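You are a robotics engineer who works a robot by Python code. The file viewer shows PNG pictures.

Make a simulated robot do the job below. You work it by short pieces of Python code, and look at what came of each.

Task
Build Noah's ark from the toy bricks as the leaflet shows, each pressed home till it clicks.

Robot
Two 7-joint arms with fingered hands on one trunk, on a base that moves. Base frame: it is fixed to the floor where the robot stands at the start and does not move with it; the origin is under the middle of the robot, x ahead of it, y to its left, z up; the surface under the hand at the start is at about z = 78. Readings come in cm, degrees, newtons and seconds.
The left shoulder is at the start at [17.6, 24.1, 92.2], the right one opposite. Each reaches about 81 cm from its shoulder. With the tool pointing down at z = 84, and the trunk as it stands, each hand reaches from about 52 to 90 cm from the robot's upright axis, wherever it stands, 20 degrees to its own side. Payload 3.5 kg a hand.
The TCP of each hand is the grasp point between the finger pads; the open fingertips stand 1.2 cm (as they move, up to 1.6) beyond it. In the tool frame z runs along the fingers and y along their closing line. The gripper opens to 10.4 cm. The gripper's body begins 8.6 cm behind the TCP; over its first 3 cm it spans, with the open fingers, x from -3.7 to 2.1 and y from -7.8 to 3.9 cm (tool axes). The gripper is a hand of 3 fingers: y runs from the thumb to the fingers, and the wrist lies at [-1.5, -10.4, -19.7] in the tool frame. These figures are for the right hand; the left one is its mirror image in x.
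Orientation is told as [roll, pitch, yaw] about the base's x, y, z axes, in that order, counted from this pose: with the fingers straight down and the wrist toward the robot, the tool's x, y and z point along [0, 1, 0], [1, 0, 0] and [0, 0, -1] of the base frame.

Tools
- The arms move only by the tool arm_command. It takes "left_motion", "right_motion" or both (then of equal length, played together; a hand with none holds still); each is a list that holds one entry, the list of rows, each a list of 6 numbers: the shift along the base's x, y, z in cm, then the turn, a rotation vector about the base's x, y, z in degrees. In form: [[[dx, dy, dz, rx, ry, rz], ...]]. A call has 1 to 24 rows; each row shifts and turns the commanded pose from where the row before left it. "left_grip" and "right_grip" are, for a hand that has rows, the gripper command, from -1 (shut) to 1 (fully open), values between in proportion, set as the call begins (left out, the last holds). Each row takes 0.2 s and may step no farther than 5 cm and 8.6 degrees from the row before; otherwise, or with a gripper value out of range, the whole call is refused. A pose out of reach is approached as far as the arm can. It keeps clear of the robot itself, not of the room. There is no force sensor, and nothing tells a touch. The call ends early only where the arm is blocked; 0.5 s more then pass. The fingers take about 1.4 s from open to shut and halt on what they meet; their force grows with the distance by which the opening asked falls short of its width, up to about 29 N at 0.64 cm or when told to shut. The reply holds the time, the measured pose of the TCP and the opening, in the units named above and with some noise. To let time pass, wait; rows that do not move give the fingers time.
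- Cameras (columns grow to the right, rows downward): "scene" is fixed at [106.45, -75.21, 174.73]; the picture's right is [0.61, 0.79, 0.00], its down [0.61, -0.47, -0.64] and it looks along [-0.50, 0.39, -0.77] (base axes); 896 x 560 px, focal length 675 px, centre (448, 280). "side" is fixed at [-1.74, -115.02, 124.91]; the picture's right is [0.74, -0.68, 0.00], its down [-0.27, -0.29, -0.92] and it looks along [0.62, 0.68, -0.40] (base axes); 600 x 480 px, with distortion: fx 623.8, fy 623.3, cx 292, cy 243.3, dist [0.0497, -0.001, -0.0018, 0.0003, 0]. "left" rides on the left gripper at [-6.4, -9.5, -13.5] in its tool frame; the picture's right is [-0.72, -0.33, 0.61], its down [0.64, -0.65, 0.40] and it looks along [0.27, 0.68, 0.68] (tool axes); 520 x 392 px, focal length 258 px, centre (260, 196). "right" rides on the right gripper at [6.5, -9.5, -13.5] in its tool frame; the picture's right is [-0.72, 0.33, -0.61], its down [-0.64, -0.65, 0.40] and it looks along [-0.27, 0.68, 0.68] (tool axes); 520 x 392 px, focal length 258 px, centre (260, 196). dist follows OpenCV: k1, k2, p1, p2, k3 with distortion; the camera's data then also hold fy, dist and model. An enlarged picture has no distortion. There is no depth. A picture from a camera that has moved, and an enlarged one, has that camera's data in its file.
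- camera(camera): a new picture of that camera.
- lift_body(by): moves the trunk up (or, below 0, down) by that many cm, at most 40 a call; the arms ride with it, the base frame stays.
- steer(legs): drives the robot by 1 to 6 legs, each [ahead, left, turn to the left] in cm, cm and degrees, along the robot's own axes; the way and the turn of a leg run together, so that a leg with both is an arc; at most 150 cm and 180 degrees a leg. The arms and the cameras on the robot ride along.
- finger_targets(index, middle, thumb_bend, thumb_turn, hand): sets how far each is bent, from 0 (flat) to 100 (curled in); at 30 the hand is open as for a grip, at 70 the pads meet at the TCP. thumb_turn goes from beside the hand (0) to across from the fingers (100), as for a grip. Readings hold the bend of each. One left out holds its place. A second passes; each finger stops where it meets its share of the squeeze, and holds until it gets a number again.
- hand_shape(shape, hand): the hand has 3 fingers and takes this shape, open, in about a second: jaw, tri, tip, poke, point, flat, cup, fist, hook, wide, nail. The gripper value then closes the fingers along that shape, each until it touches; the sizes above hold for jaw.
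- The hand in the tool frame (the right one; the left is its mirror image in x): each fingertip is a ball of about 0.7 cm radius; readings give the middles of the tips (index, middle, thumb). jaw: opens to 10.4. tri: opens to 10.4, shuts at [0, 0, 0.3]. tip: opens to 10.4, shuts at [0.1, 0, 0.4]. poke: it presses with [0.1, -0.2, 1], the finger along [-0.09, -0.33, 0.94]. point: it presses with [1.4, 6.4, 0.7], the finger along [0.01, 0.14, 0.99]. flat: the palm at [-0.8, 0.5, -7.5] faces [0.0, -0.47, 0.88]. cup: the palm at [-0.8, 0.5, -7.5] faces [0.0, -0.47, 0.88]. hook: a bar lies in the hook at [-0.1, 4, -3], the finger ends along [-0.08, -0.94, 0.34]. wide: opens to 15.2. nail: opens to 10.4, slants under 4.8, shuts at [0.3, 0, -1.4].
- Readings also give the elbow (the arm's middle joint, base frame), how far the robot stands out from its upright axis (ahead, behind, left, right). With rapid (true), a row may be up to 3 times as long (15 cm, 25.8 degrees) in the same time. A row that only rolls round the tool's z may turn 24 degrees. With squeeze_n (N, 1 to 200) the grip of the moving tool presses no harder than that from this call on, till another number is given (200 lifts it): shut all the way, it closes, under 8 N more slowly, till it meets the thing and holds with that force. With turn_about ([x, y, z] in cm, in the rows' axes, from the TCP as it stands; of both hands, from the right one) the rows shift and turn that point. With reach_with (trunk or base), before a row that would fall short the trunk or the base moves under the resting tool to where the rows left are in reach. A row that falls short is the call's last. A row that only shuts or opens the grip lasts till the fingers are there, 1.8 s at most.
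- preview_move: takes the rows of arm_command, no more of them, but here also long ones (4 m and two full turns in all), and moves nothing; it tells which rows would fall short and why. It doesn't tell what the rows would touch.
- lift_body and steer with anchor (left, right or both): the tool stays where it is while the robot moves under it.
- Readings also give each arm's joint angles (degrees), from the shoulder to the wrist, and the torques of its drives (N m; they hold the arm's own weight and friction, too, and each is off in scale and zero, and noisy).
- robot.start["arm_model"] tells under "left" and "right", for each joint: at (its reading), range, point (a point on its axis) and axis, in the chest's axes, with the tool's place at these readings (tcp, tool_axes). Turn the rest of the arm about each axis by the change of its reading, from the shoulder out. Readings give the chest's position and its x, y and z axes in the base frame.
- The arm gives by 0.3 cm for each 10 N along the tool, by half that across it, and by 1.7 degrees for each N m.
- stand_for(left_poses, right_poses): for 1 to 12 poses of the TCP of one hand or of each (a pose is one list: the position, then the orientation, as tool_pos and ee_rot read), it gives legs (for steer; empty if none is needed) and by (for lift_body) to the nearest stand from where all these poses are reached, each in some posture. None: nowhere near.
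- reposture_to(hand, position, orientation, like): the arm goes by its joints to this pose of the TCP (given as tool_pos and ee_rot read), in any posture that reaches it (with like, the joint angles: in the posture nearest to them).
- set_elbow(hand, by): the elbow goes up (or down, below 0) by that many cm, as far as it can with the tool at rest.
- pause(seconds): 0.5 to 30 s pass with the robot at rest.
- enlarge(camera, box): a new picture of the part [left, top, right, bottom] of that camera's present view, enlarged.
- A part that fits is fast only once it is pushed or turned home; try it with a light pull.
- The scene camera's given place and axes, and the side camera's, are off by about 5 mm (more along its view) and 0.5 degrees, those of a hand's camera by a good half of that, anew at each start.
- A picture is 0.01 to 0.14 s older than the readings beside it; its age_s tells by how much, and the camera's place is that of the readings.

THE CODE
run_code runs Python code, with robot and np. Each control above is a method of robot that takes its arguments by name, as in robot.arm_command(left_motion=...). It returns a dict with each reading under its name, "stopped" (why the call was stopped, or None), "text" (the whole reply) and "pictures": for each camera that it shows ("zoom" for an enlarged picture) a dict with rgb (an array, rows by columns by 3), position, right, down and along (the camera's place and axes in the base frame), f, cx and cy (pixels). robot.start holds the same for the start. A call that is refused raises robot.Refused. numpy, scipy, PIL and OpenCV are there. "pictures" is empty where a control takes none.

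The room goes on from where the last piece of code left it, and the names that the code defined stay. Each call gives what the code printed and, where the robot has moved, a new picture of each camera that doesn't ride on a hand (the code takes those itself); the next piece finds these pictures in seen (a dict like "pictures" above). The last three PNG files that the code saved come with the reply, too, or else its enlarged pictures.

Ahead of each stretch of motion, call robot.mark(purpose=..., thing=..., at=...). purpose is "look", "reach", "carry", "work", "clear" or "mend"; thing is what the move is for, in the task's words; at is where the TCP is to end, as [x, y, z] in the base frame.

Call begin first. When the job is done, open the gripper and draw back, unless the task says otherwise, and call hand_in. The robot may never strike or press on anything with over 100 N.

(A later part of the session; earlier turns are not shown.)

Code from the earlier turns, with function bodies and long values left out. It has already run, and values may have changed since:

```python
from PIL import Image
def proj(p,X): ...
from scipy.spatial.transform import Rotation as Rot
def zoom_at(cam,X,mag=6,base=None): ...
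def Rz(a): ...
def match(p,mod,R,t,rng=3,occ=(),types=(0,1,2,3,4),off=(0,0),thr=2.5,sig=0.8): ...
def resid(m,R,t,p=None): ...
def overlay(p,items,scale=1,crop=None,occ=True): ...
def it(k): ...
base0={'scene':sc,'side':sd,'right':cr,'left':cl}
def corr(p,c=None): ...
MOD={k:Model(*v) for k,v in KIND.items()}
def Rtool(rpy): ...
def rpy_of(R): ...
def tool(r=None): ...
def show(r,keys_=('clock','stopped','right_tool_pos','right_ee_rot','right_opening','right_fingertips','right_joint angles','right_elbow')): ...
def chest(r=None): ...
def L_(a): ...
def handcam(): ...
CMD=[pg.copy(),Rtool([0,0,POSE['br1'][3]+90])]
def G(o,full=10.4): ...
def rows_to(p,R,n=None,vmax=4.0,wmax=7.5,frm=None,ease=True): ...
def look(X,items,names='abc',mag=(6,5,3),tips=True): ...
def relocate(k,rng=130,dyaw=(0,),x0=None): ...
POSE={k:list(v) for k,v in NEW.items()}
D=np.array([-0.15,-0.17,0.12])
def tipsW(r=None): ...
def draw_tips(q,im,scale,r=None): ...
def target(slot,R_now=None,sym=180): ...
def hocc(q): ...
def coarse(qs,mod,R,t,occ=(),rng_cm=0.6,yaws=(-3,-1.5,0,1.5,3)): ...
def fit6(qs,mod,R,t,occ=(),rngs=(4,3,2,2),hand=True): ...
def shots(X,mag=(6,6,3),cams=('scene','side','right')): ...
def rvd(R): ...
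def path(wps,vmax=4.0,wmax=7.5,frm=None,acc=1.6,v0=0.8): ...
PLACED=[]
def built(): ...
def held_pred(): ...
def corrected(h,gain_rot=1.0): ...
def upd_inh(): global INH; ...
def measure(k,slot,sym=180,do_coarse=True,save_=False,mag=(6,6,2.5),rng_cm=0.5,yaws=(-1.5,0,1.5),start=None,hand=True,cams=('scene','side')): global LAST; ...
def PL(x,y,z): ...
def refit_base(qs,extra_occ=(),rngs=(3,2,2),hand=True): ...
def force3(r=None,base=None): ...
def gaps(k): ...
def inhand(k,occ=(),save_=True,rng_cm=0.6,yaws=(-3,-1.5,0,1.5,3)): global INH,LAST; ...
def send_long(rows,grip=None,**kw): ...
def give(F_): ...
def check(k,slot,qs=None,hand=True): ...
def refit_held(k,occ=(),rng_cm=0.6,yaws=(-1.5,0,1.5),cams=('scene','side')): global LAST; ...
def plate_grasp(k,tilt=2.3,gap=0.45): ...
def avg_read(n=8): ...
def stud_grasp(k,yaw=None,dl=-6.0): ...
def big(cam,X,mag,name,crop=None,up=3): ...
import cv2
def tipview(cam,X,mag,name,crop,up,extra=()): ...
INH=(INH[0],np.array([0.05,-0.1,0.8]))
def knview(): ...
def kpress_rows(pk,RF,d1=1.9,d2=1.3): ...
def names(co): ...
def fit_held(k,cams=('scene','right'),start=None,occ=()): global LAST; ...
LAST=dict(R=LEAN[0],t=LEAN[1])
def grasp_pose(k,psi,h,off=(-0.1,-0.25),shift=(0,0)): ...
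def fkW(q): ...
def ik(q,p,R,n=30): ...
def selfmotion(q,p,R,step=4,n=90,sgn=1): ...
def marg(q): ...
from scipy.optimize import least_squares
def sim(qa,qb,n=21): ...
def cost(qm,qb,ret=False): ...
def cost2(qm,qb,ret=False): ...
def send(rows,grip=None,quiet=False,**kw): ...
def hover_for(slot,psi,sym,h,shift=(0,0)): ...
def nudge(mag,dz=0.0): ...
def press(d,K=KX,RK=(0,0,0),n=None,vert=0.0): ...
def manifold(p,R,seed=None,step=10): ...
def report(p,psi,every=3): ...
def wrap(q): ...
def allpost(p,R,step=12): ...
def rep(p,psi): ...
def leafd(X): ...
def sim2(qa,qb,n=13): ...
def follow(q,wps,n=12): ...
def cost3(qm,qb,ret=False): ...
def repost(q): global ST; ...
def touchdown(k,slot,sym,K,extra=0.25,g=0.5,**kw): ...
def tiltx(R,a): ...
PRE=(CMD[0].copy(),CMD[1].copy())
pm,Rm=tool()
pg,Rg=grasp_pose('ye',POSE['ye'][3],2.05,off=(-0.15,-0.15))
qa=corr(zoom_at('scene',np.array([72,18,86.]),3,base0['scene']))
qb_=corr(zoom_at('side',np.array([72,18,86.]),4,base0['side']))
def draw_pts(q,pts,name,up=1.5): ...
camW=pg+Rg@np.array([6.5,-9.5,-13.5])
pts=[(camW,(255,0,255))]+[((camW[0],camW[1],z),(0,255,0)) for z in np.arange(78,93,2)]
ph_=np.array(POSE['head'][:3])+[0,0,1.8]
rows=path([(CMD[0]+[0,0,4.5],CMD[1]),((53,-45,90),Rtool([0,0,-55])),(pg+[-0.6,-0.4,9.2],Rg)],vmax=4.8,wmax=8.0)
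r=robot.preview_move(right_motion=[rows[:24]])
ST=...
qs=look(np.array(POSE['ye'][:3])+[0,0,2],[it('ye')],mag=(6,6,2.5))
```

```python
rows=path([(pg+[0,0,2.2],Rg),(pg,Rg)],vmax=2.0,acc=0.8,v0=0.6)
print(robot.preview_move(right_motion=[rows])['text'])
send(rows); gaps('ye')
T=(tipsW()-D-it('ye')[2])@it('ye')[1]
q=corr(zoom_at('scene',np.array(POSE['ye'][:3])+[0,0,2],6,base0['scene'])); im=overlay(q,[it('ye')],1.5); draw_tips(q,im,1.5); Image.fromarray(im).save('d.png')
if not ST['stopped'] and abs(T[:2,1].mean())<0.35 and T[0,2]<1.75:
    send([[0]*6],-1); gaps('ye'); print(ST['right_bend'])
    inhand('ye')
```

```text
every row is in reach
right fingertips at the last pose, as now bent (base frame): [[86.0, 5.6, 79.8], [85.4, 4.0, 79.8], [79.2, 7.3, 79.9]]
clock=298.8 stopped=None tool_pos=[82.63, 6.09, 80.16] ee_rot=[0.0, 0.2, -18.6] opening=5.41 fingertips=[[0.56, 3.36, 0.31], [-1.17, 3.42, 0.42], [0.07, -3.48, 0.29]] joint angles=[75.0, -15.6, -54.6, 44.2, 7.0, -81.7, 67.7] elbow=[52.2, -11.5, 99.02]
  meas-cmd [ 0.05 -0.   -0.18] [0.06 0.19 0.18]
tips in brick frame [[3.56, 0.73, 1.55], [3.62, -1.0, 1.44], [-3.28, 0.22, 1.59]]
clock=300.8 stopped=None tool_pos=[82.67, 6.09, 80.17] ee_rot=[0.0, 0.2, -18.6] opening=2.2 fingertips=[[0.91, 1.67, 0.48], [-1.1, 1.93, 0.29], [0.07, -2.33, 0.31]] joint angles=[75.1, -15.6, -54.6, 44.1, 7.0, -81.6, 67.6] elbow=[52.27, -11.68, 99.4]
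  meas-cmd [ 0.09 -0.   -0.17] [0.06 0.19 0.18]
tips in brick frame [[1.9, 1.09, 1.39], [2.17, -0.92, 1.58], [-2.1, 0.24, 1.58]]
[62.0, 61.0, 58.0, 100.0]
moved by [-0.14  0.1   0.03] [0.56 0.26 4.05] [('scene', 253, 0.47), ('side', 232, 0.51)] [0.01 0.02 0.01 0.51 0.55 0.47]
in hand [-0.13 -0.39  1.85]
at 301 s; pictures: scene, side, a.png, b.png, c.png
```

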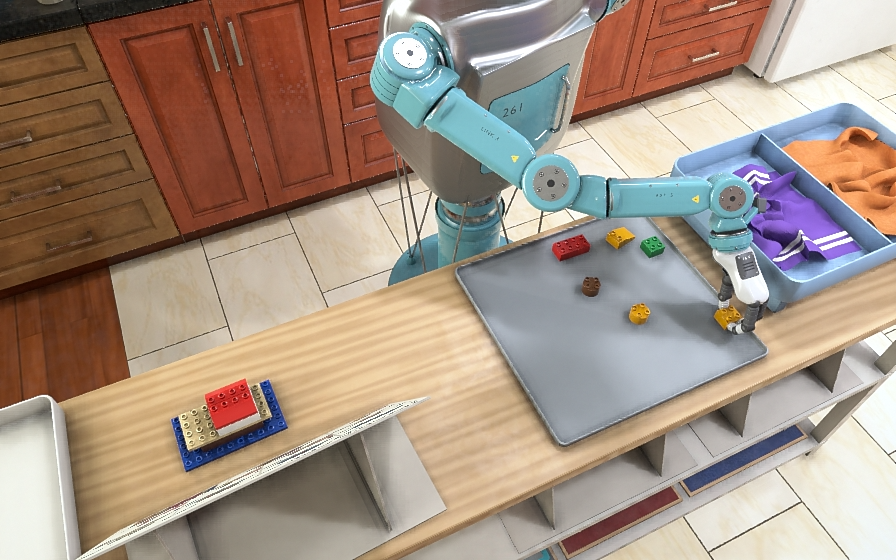

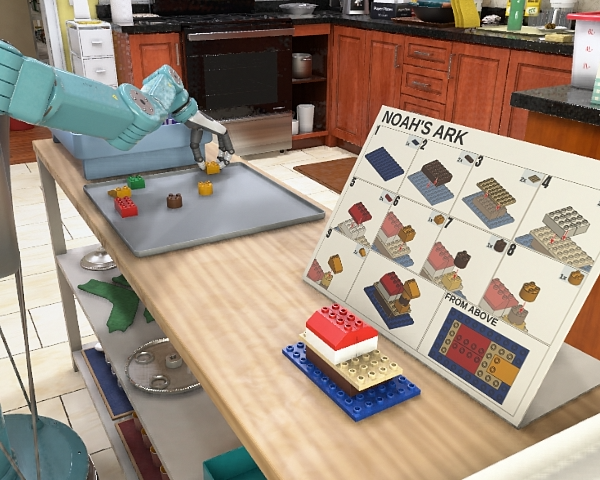

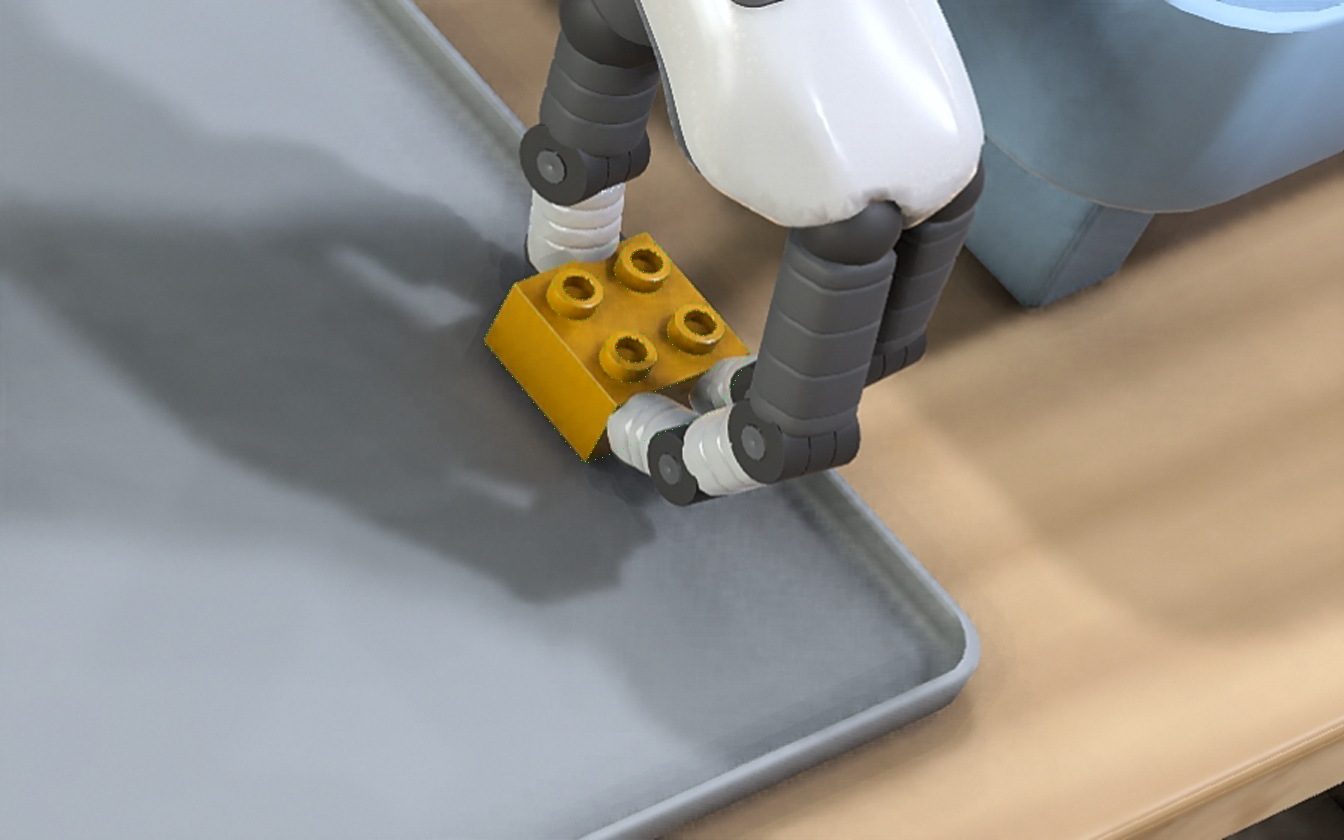

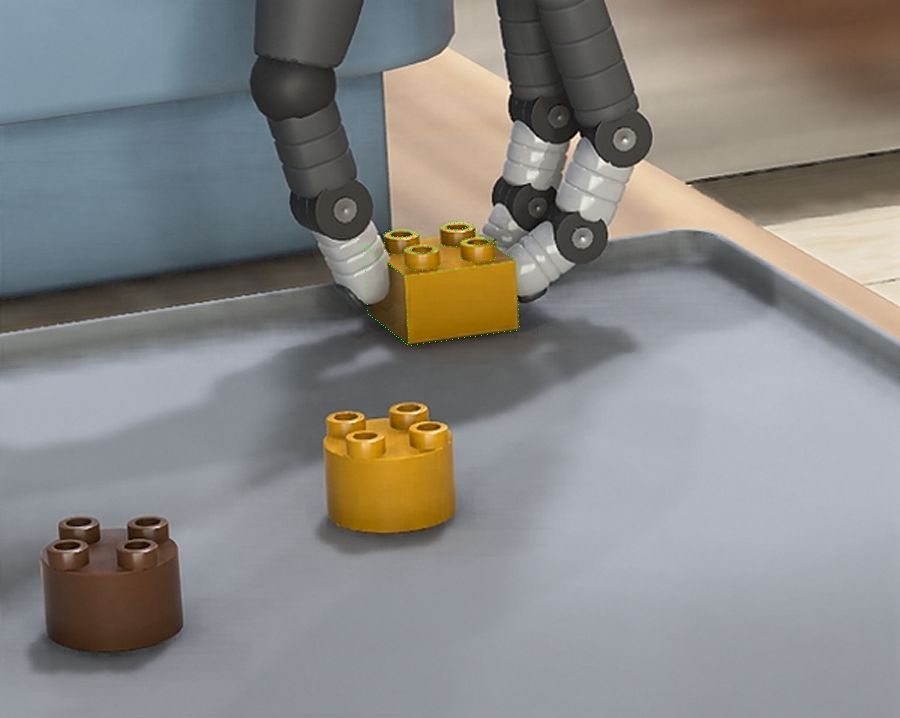

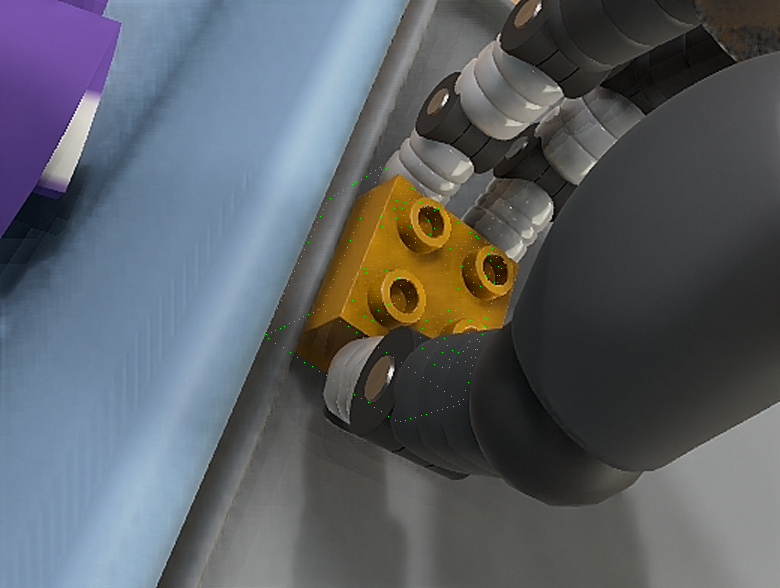

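```python
ph,Rh=hover_for('ye',-12,90,1.15); print(ph,rpy_of(Rh))
rows=path([(CMD[0]+[-0.4,-1.0,5.5],CMD[1]),((66,-28,88),Rtool([0,0,-16])),((55,-48,90),Rh),(ph+[0,0.5,6],Rh),(ph,Rh)],vmax=4.9,wmax=8.0,acc=1.8)
r=robot.preview_move(right_motion=[rows[:24]]); print(len(rows),r['text'])
Q=follow(np.array(ST['right_joint angles']),[(CMD[0]+[-0.4,-1.0,5.5],CMD[1]),((66,-28,88),Rtool([0,0,-16])),((55,-48,90),Rh),(ph+[0,0.5,6],Rh),(ph,Rh)],5); print(np.round(Q[::3]))
```

```text
[ 46.31579786 -76.84124031  84.10199646] [ -0.43498242  -0.24522875 -14.58780303]
24 every row is in reach
right fingertips at the last pose, as now bent (base frame): [[48.2, -76.4, 83.5], [47.9, -78.4, 83.6], [44.1, -76.3, 83.6]]
[[  75.  -15.  -54.   47.    7.  -84.   67.]
 [  77.  -13.  -53.   53.    9.  -90.   66.]
 [  64.   13.  -48.   99.   14. -107.   62.]
 [  42.   50.  -22.  130.   34. -103.   55.]
 [  -5.   65.   28.  134.   51.  -86.   42.]
 [ -17.   51.   59.  119.   62.  -87.    7.]
 [ -16.   60.   70.   78.   70.  -84.  -28.]
 [ -13.   67.   66.   55.   74.  -78.  -43.]
 [ -10.   65.   61.   52.   76.  -74.  -47.]]
at 301 s; pictures: scene, side
```

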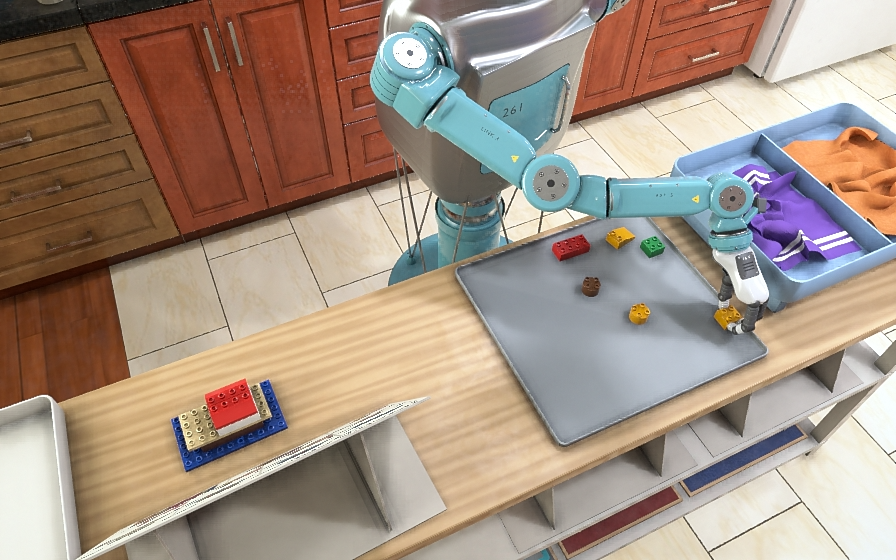

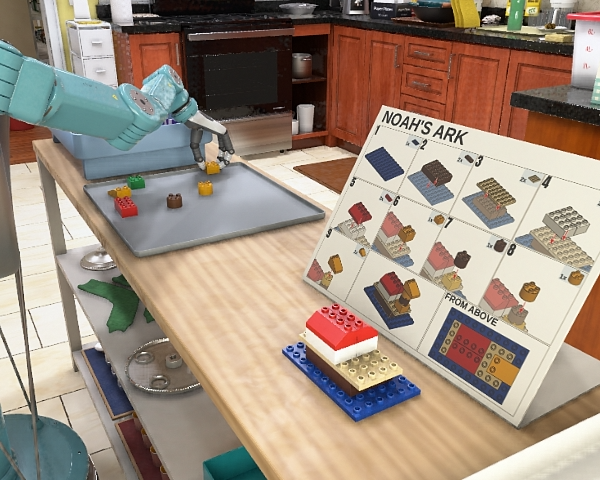

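```python
rows=path([(CMD[0]+[-0.4,-1.0,5.5],CMD[1]),((66,-28,88),Rtool([0,0,-16])),((55,-48,90),Rh),(ph+[-0.1,-0.7,6],Rh),(ph,Rh)],vmax=4.95,wmax=8.0,acc=1.9,v0=0.9)
print(len(rows))
robot.mark(purpose='carry',thing='yellow 2x2 brick',at=L_(ph))
send_long(rows); t0=np.array(ST['right_joint torques'])
R,t,Rt,tt=measure('ye','ye',sym=90,save_=True); upd_inh(); print(np.round(INH[1],2)); print(give([0,0,30]))
```

```text
23
clock=306.1 stopped=None tool_pos=[46.32, -76.86, 83.95] ee_rot=[-0.3, -0.4, -14.6] opening=2.02 fingertips=[[0.79, 1.52, 0.43], [-0.89, 1.88, 0.4], [0.12, -2.1, 0.21]] joint angles=[-12.5, 65.5, 59.9, 51.5, 78.3, -72.1, -46.5] elbow=[23.29, -50.48, 100.62]
  meas-cmd [ 0.   -0.02 -0.15] [ 0.09 -0.18 -0.01]
base moved [-0.01 -0.02  0.    0.04] 0.48 | held-seat [-0.432  0.031  1.182] turn [1.19 1.31 1.49] [('side', 174, 0.85)] sd [0.7  0.59 0.59]
[-0.57 -0.41  1.67]
(array([ 0.92087413, -0.36822378,  1.78580296]), array([-1.37654241, -1.40782715,  0.60157715]))
at 306 s; pictures: scene, side, a.png, b.png
```

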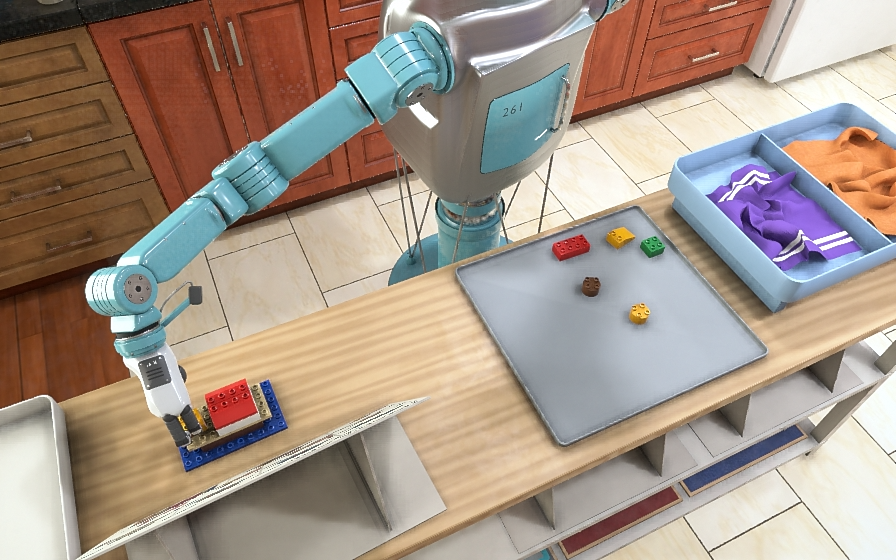

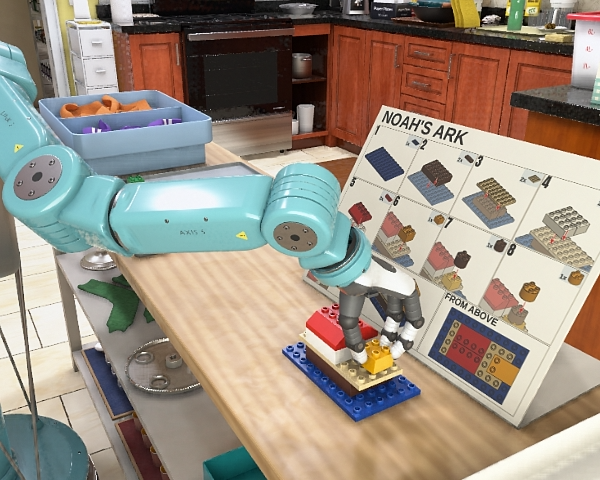

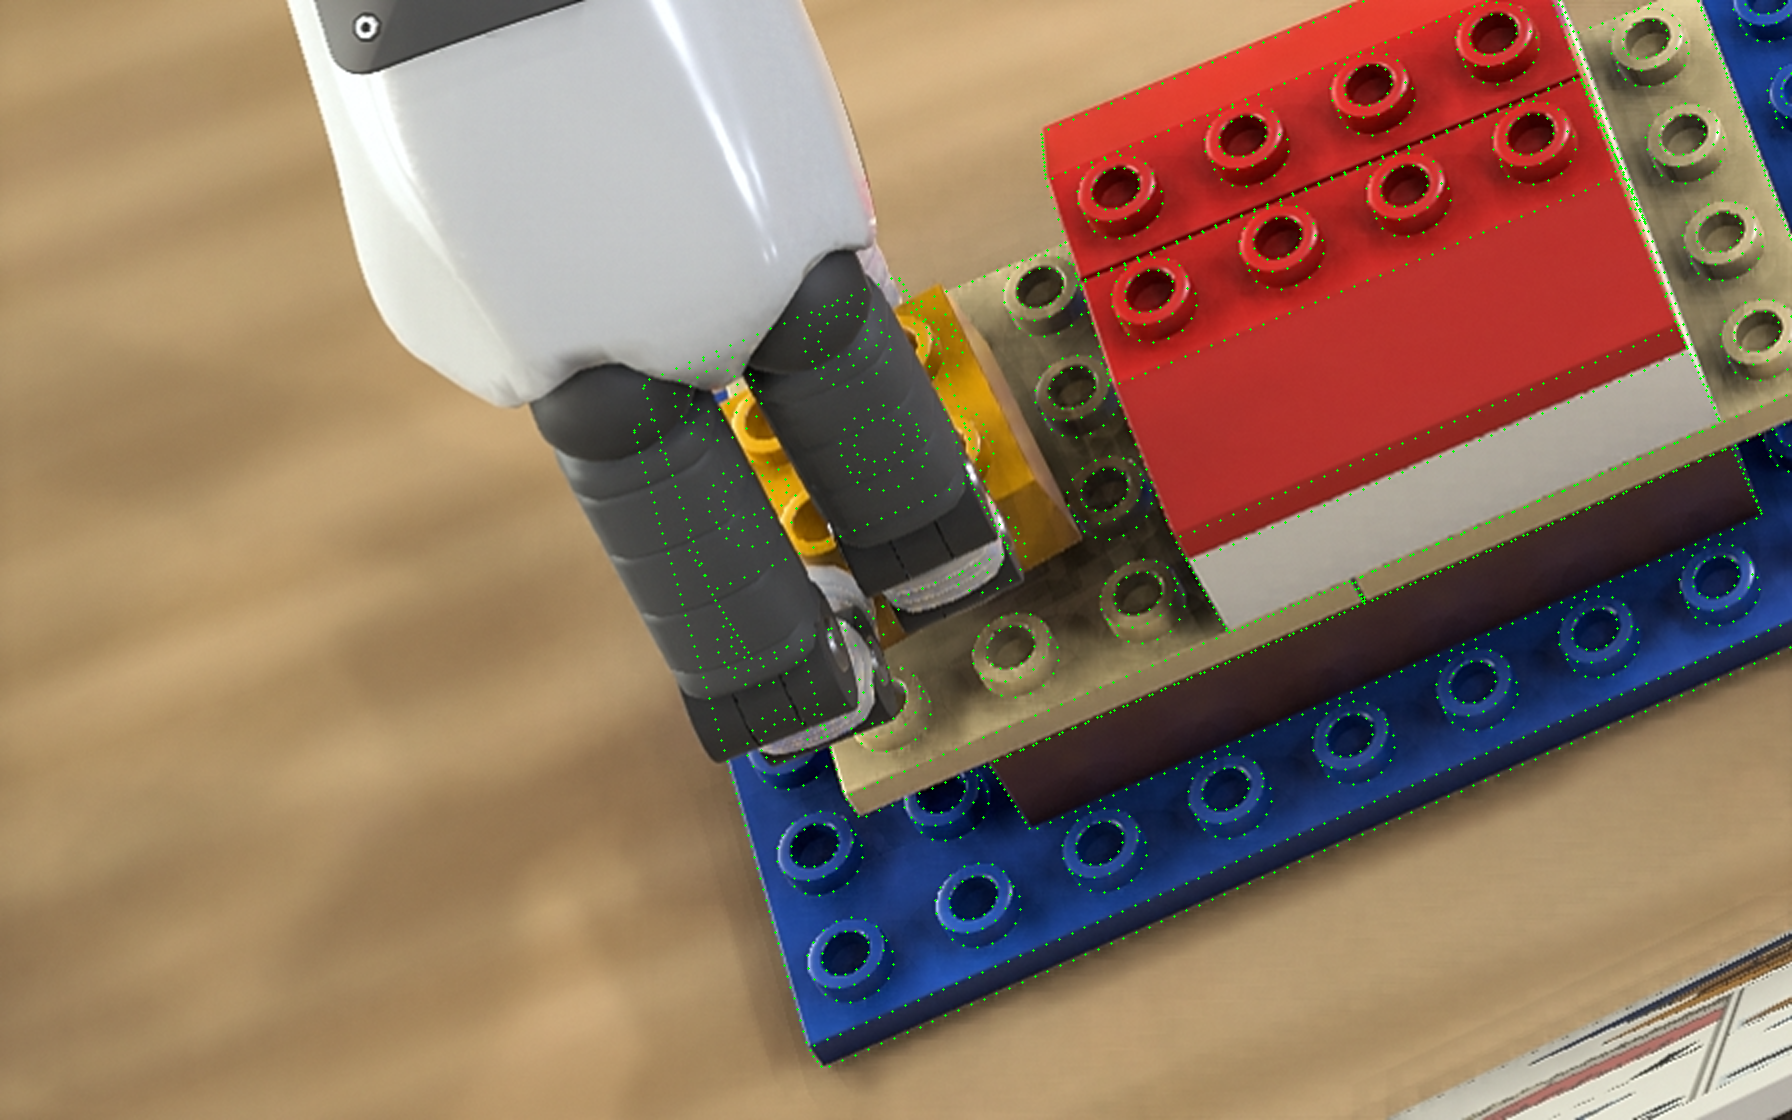

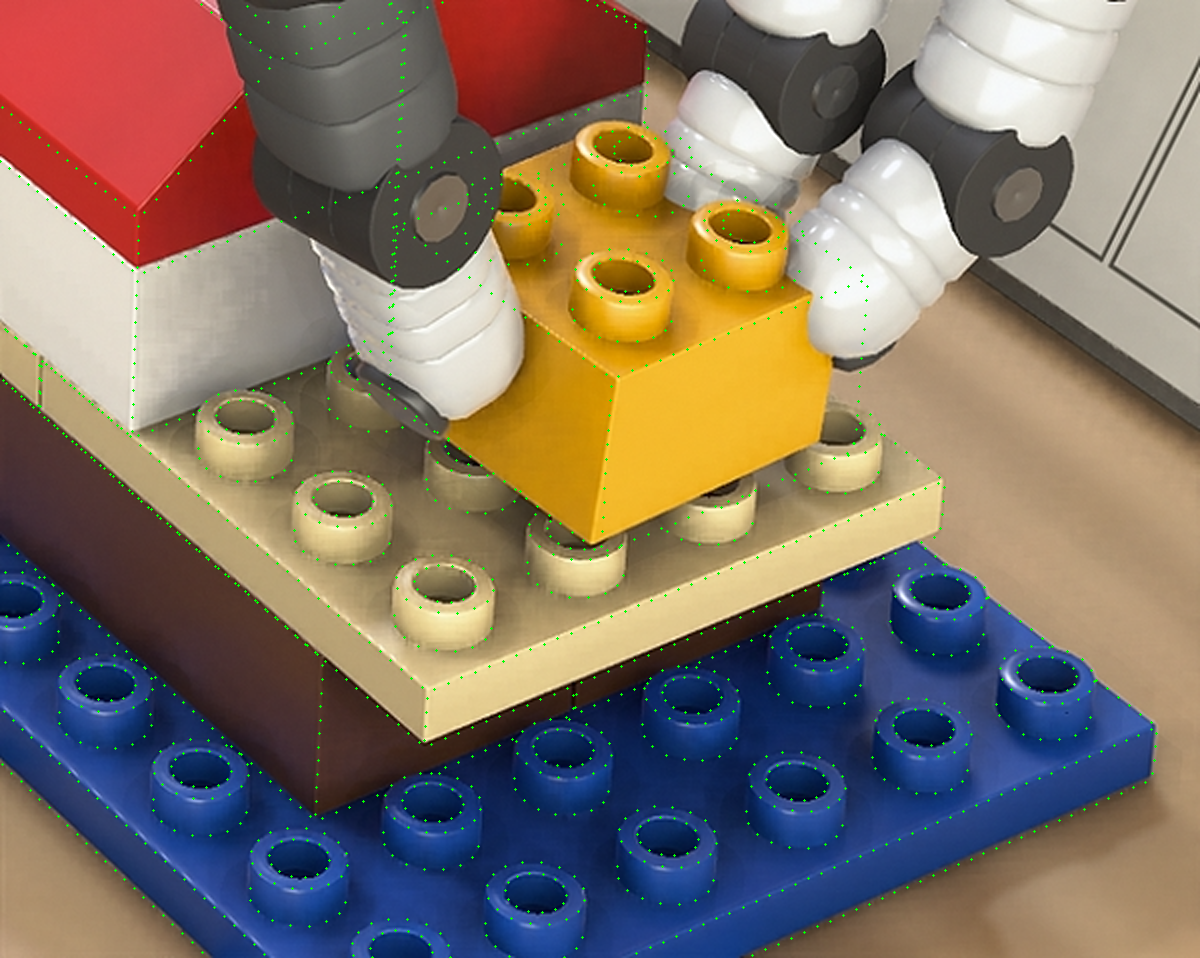

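```python
qs=LAST['qs']; Rt,tt=target('ye')   # plate-aligned frame
a_=1.585;H=1.92
side_pts=[((-a_,a_,H),(617,377)),((-a_,a_,0),(593,543)),((-a_,-a_,H),(812,296)),((-a_,-a_,0),(822,440)),((-.8,.8,H+.44),(622,275)),((-.8,-.8,H+.44),(738,227)),((.8,-.8,H+.44),(622,147))]
scene_pts=[((a_,a_,H),(943,287)),((a_,-a_,H),(1033,481)),((a_,-a_,0),(1082,537))]
def pnp(views,R0_,t0_,up=2):
    def f(x):
        R=Rot.from_rotvec(x[:3]).as_matrix()@R0_; t=t0_+x[3:]
        return np.concatenate([(np.array(proj(q,R@np.array(P_)+t)).ravel()+0.5)*up-u for q,pts in views for P_,u in pts])
    r=least_squares(f,np.zeros(6)); print('px',np.round(r.fun,1)); return Rot.from_rotvec(r.x[:3]).as_matrix()@R0_,t0_+r.x[3:]
R,t=pnp([(qs[0],scene_pts),(qs[1],side_pts)],Rt,tt+[0,0,1.2]); Rp=Rz(POSE['base'][3])
print(np.round(Rp.T@(t-tt),2),np.round(Rp.T@rvd(R@Rt.T),2))
R2,t2,info,sd_=fit6(qs[:2],MOD['ye'],R,t,occ=built()); print(np.round(Rp.T@(t2-tt),2),np.round(Rp.T@rvd(R2@Rt.T),2),info,np.round(sd_,2))
print('tips',np.round((tipsW()-D-t2)@R2,2))
for q,n in zip(qs,'ab'): Image.fromarray(overlay(q,built()+[(MOD['ye'],R2,t2)],2)).save(n+'.png')
q=corr(zoom_at('right',t2+[0,0,1],2.5,handcam())); im=overlay(q,built()+[(MOD['ye'],R2,t2)],2); Image.fromarray(im).save('c.png')
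```

```text
px [ -1.5  -8.2   6.4  -2.4   1.3   1.1  -3.4   1.8  -6.3   6.   32.7 -14.9
  -5.9   7.9  -2.8   0.1  -2.1   0.1  -4.1   2.7]
[ 0.26 -0.11  0.8 ] [ 4.28 -2.    6.48]
[ 0.27 -0.17  0.81] [ 3.81 -3.17  6.38] [('scene', 82, 0.25), ('side', 209, 0.5)] [0.01 0.01 0.01 0.34 0.44 0.27]
tips [[ 0.42 -1.75  1.71]
 [-1.29 -1.79  1.85]
 [ 0.41  1.94  1.67]]
at 306 s; pictures: a.png, b.png, c.png
```

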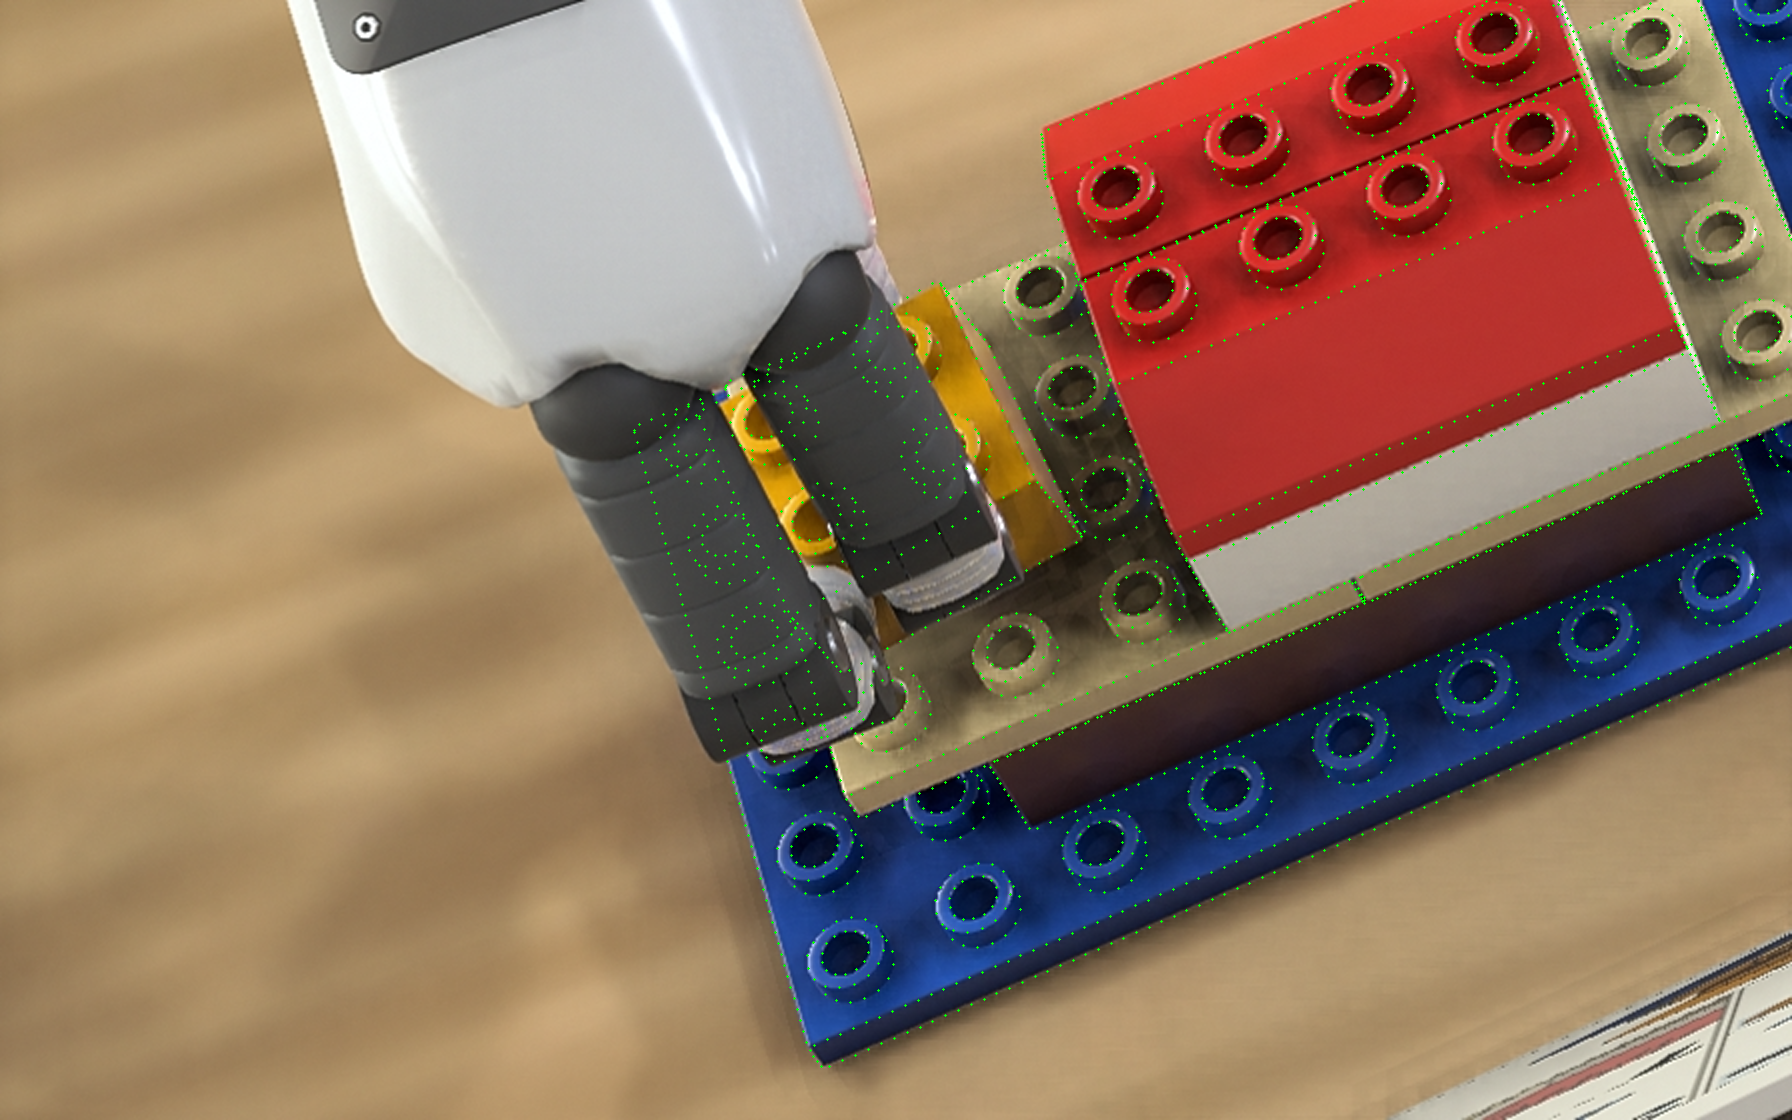

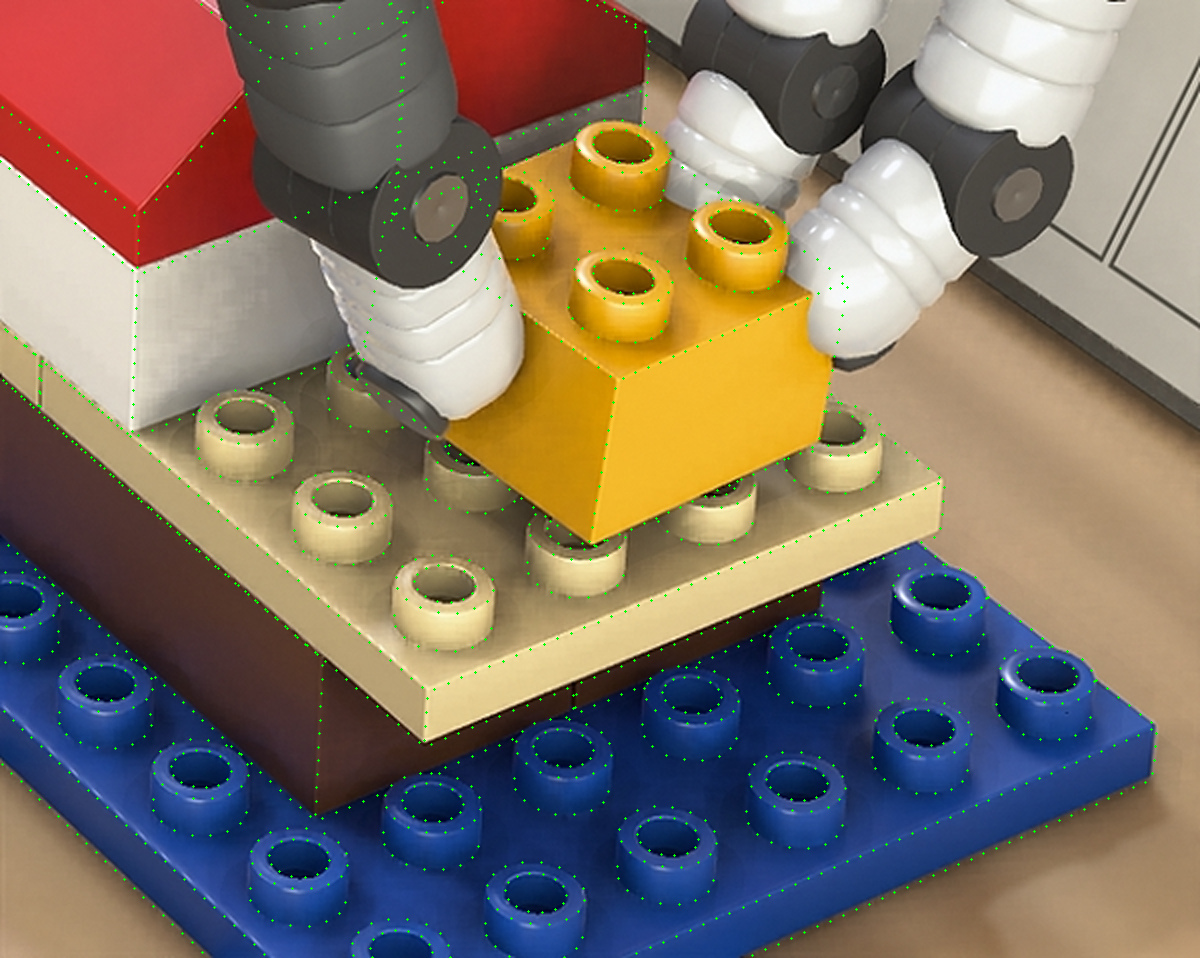

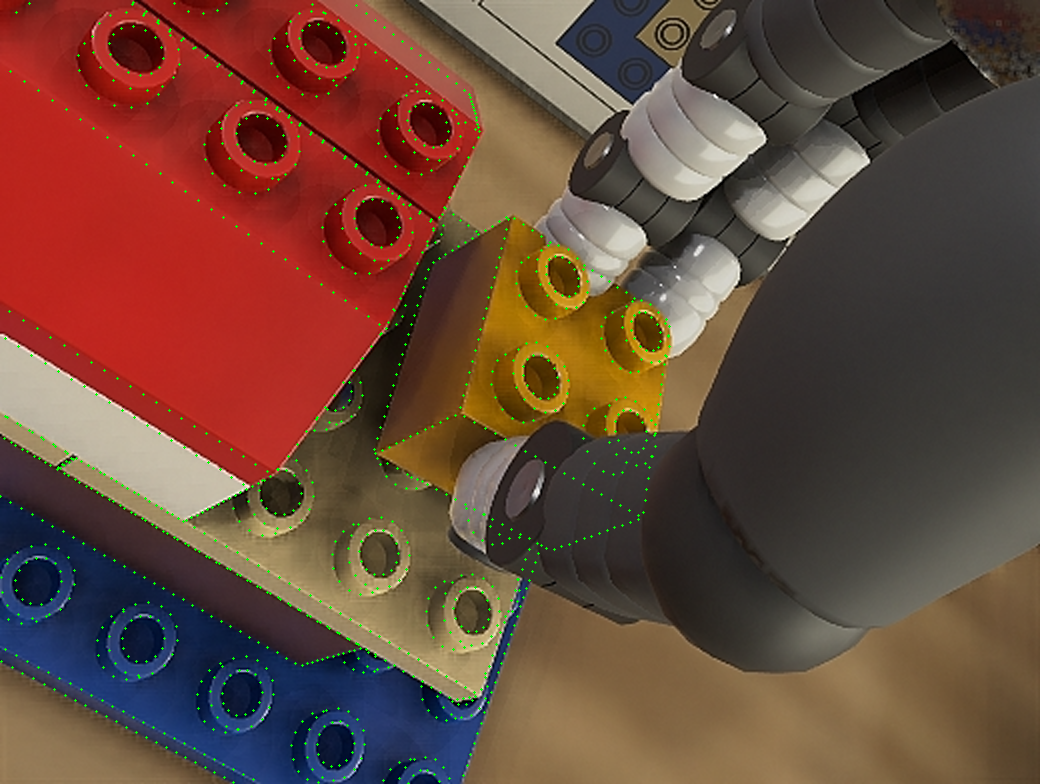

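```python
LAST=dict(R=R2,t=t2,Rt=Rt,tt=tt,qs=qs); upd_inh(); print(np.round(INH[1],2))
def measure2(k,slot,sym,start=None,save_=True,tries=((0,0,0),)):
    """fine fit only, from several starts; keeps the one with most matched edge points"""
    global LAST
    R0_,t0_=start or held_pred(); qs=shots(t0_+[0,0,0.8],(6,6,2.5),('scene','side')); B=built(); b0=np.array(POSE['base']); out=[]
    starts=[(R0_,t0_)]
    for yaws in ((0,),(-3,),(3,)):
        try: starts.append(coarse(qs,MOD[k],R0_,t0_,occ=B,rng_cm=0.3,yaws=yaws)[:2])
        except Exception as e: pass
    Rs,ts=target(slot,R0_,sym); h=(t0_-ts)[2]
    if h<0.7: starts+= [(Rs,ts+[0,0,hh]) for hh in (0,0.2,0.38,0.55) if abs(hh-h)<0.45]
    for R,t in starts:
        try:
            R,t,info,sd_=fit6(qs,MOD[k],R,t,occ=B,rngs=(7,5,4,3,2,2))
            good=sum((np.abs(resid(m,R,t)/m['w'])<0.8).sum() for m in [match(q,MOD[k],R,t,rng=2,occ=B+[hocc(q)]) for q in qs] if len(m['X'])>8)
            out.append((good,R,t,info,sd_))
        except Exception as e: pass
    good,R,t,info,sd_=max(out,key=lambda o:o[0])
    eb=refit_base(qs,[(MOD[k],R,t)]); B=built(); Rt,tt=target(slot,R,sym); Rp=Rz(POSE['base'][3])
    print('base moved',np.round(np.array(POSE['base'])-b0,2),'| held-seat',np.round(Rp.T@(t-tt),3),'turn',np.round(Rp.T@rvd(R@Rt.T),2),info,'good',[int(o[0]) for o in out],'| slip',np.round(t-t0_,2),np.round(rvd(R@R0_.T),1))
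    if save_:
        for q,n in zip(qs,'ab'): Image.fromarray(overlay(q,B+[(MOD[k],R,t)],2)).save(n+'.png')
    LAST=dict(R=R,t=t,Rt=Rt,tt=tt,qs=qs); upd_inh(); return R,t,Rt,tt
p_,R_=corrected(0.68)
send(rows_to(p_,R_,n=3)); t0=np.array(ST['right_joint torques'])
R,t,Rt,tt=measure2('ye','ye',90)
```

```text
[ 0.15 -0.26  2.04]
clock=307.1 stopped=None tool_pos=[45.82, -76.86, 83.85] ee_rot=[-2.8, -4.8, -21.1] opening=2.02 fingertips=[[0.85, 1.61, 0.42], [-0.89, 1.88, 0.4], [0.21, -2.15, 0.34]] joint angles=[-16.4, 58.1, 65.6, 63.7, 72.1, -67.1, -37.5] elbow=[21.24, -49.11, 98.04]
  meas-cmd [-0.14  0.08 -0.14] [ 0.15 -0.47 -0.22]
base moved [-0. -0.  0. -0.] | held-seat [0.113 0.074 0.673] turn [-0.42 -0.1  -1.65] [('scene', 91, 0.25), ('side', 221, 0.51)] good [235, 235, 235, 235, 105, 107] | slip [ 0.09  0.01 -0.02] [-0.1 -0.2 -1.4]
at 307 s; pictures: scene, side, a.png, b.png
```

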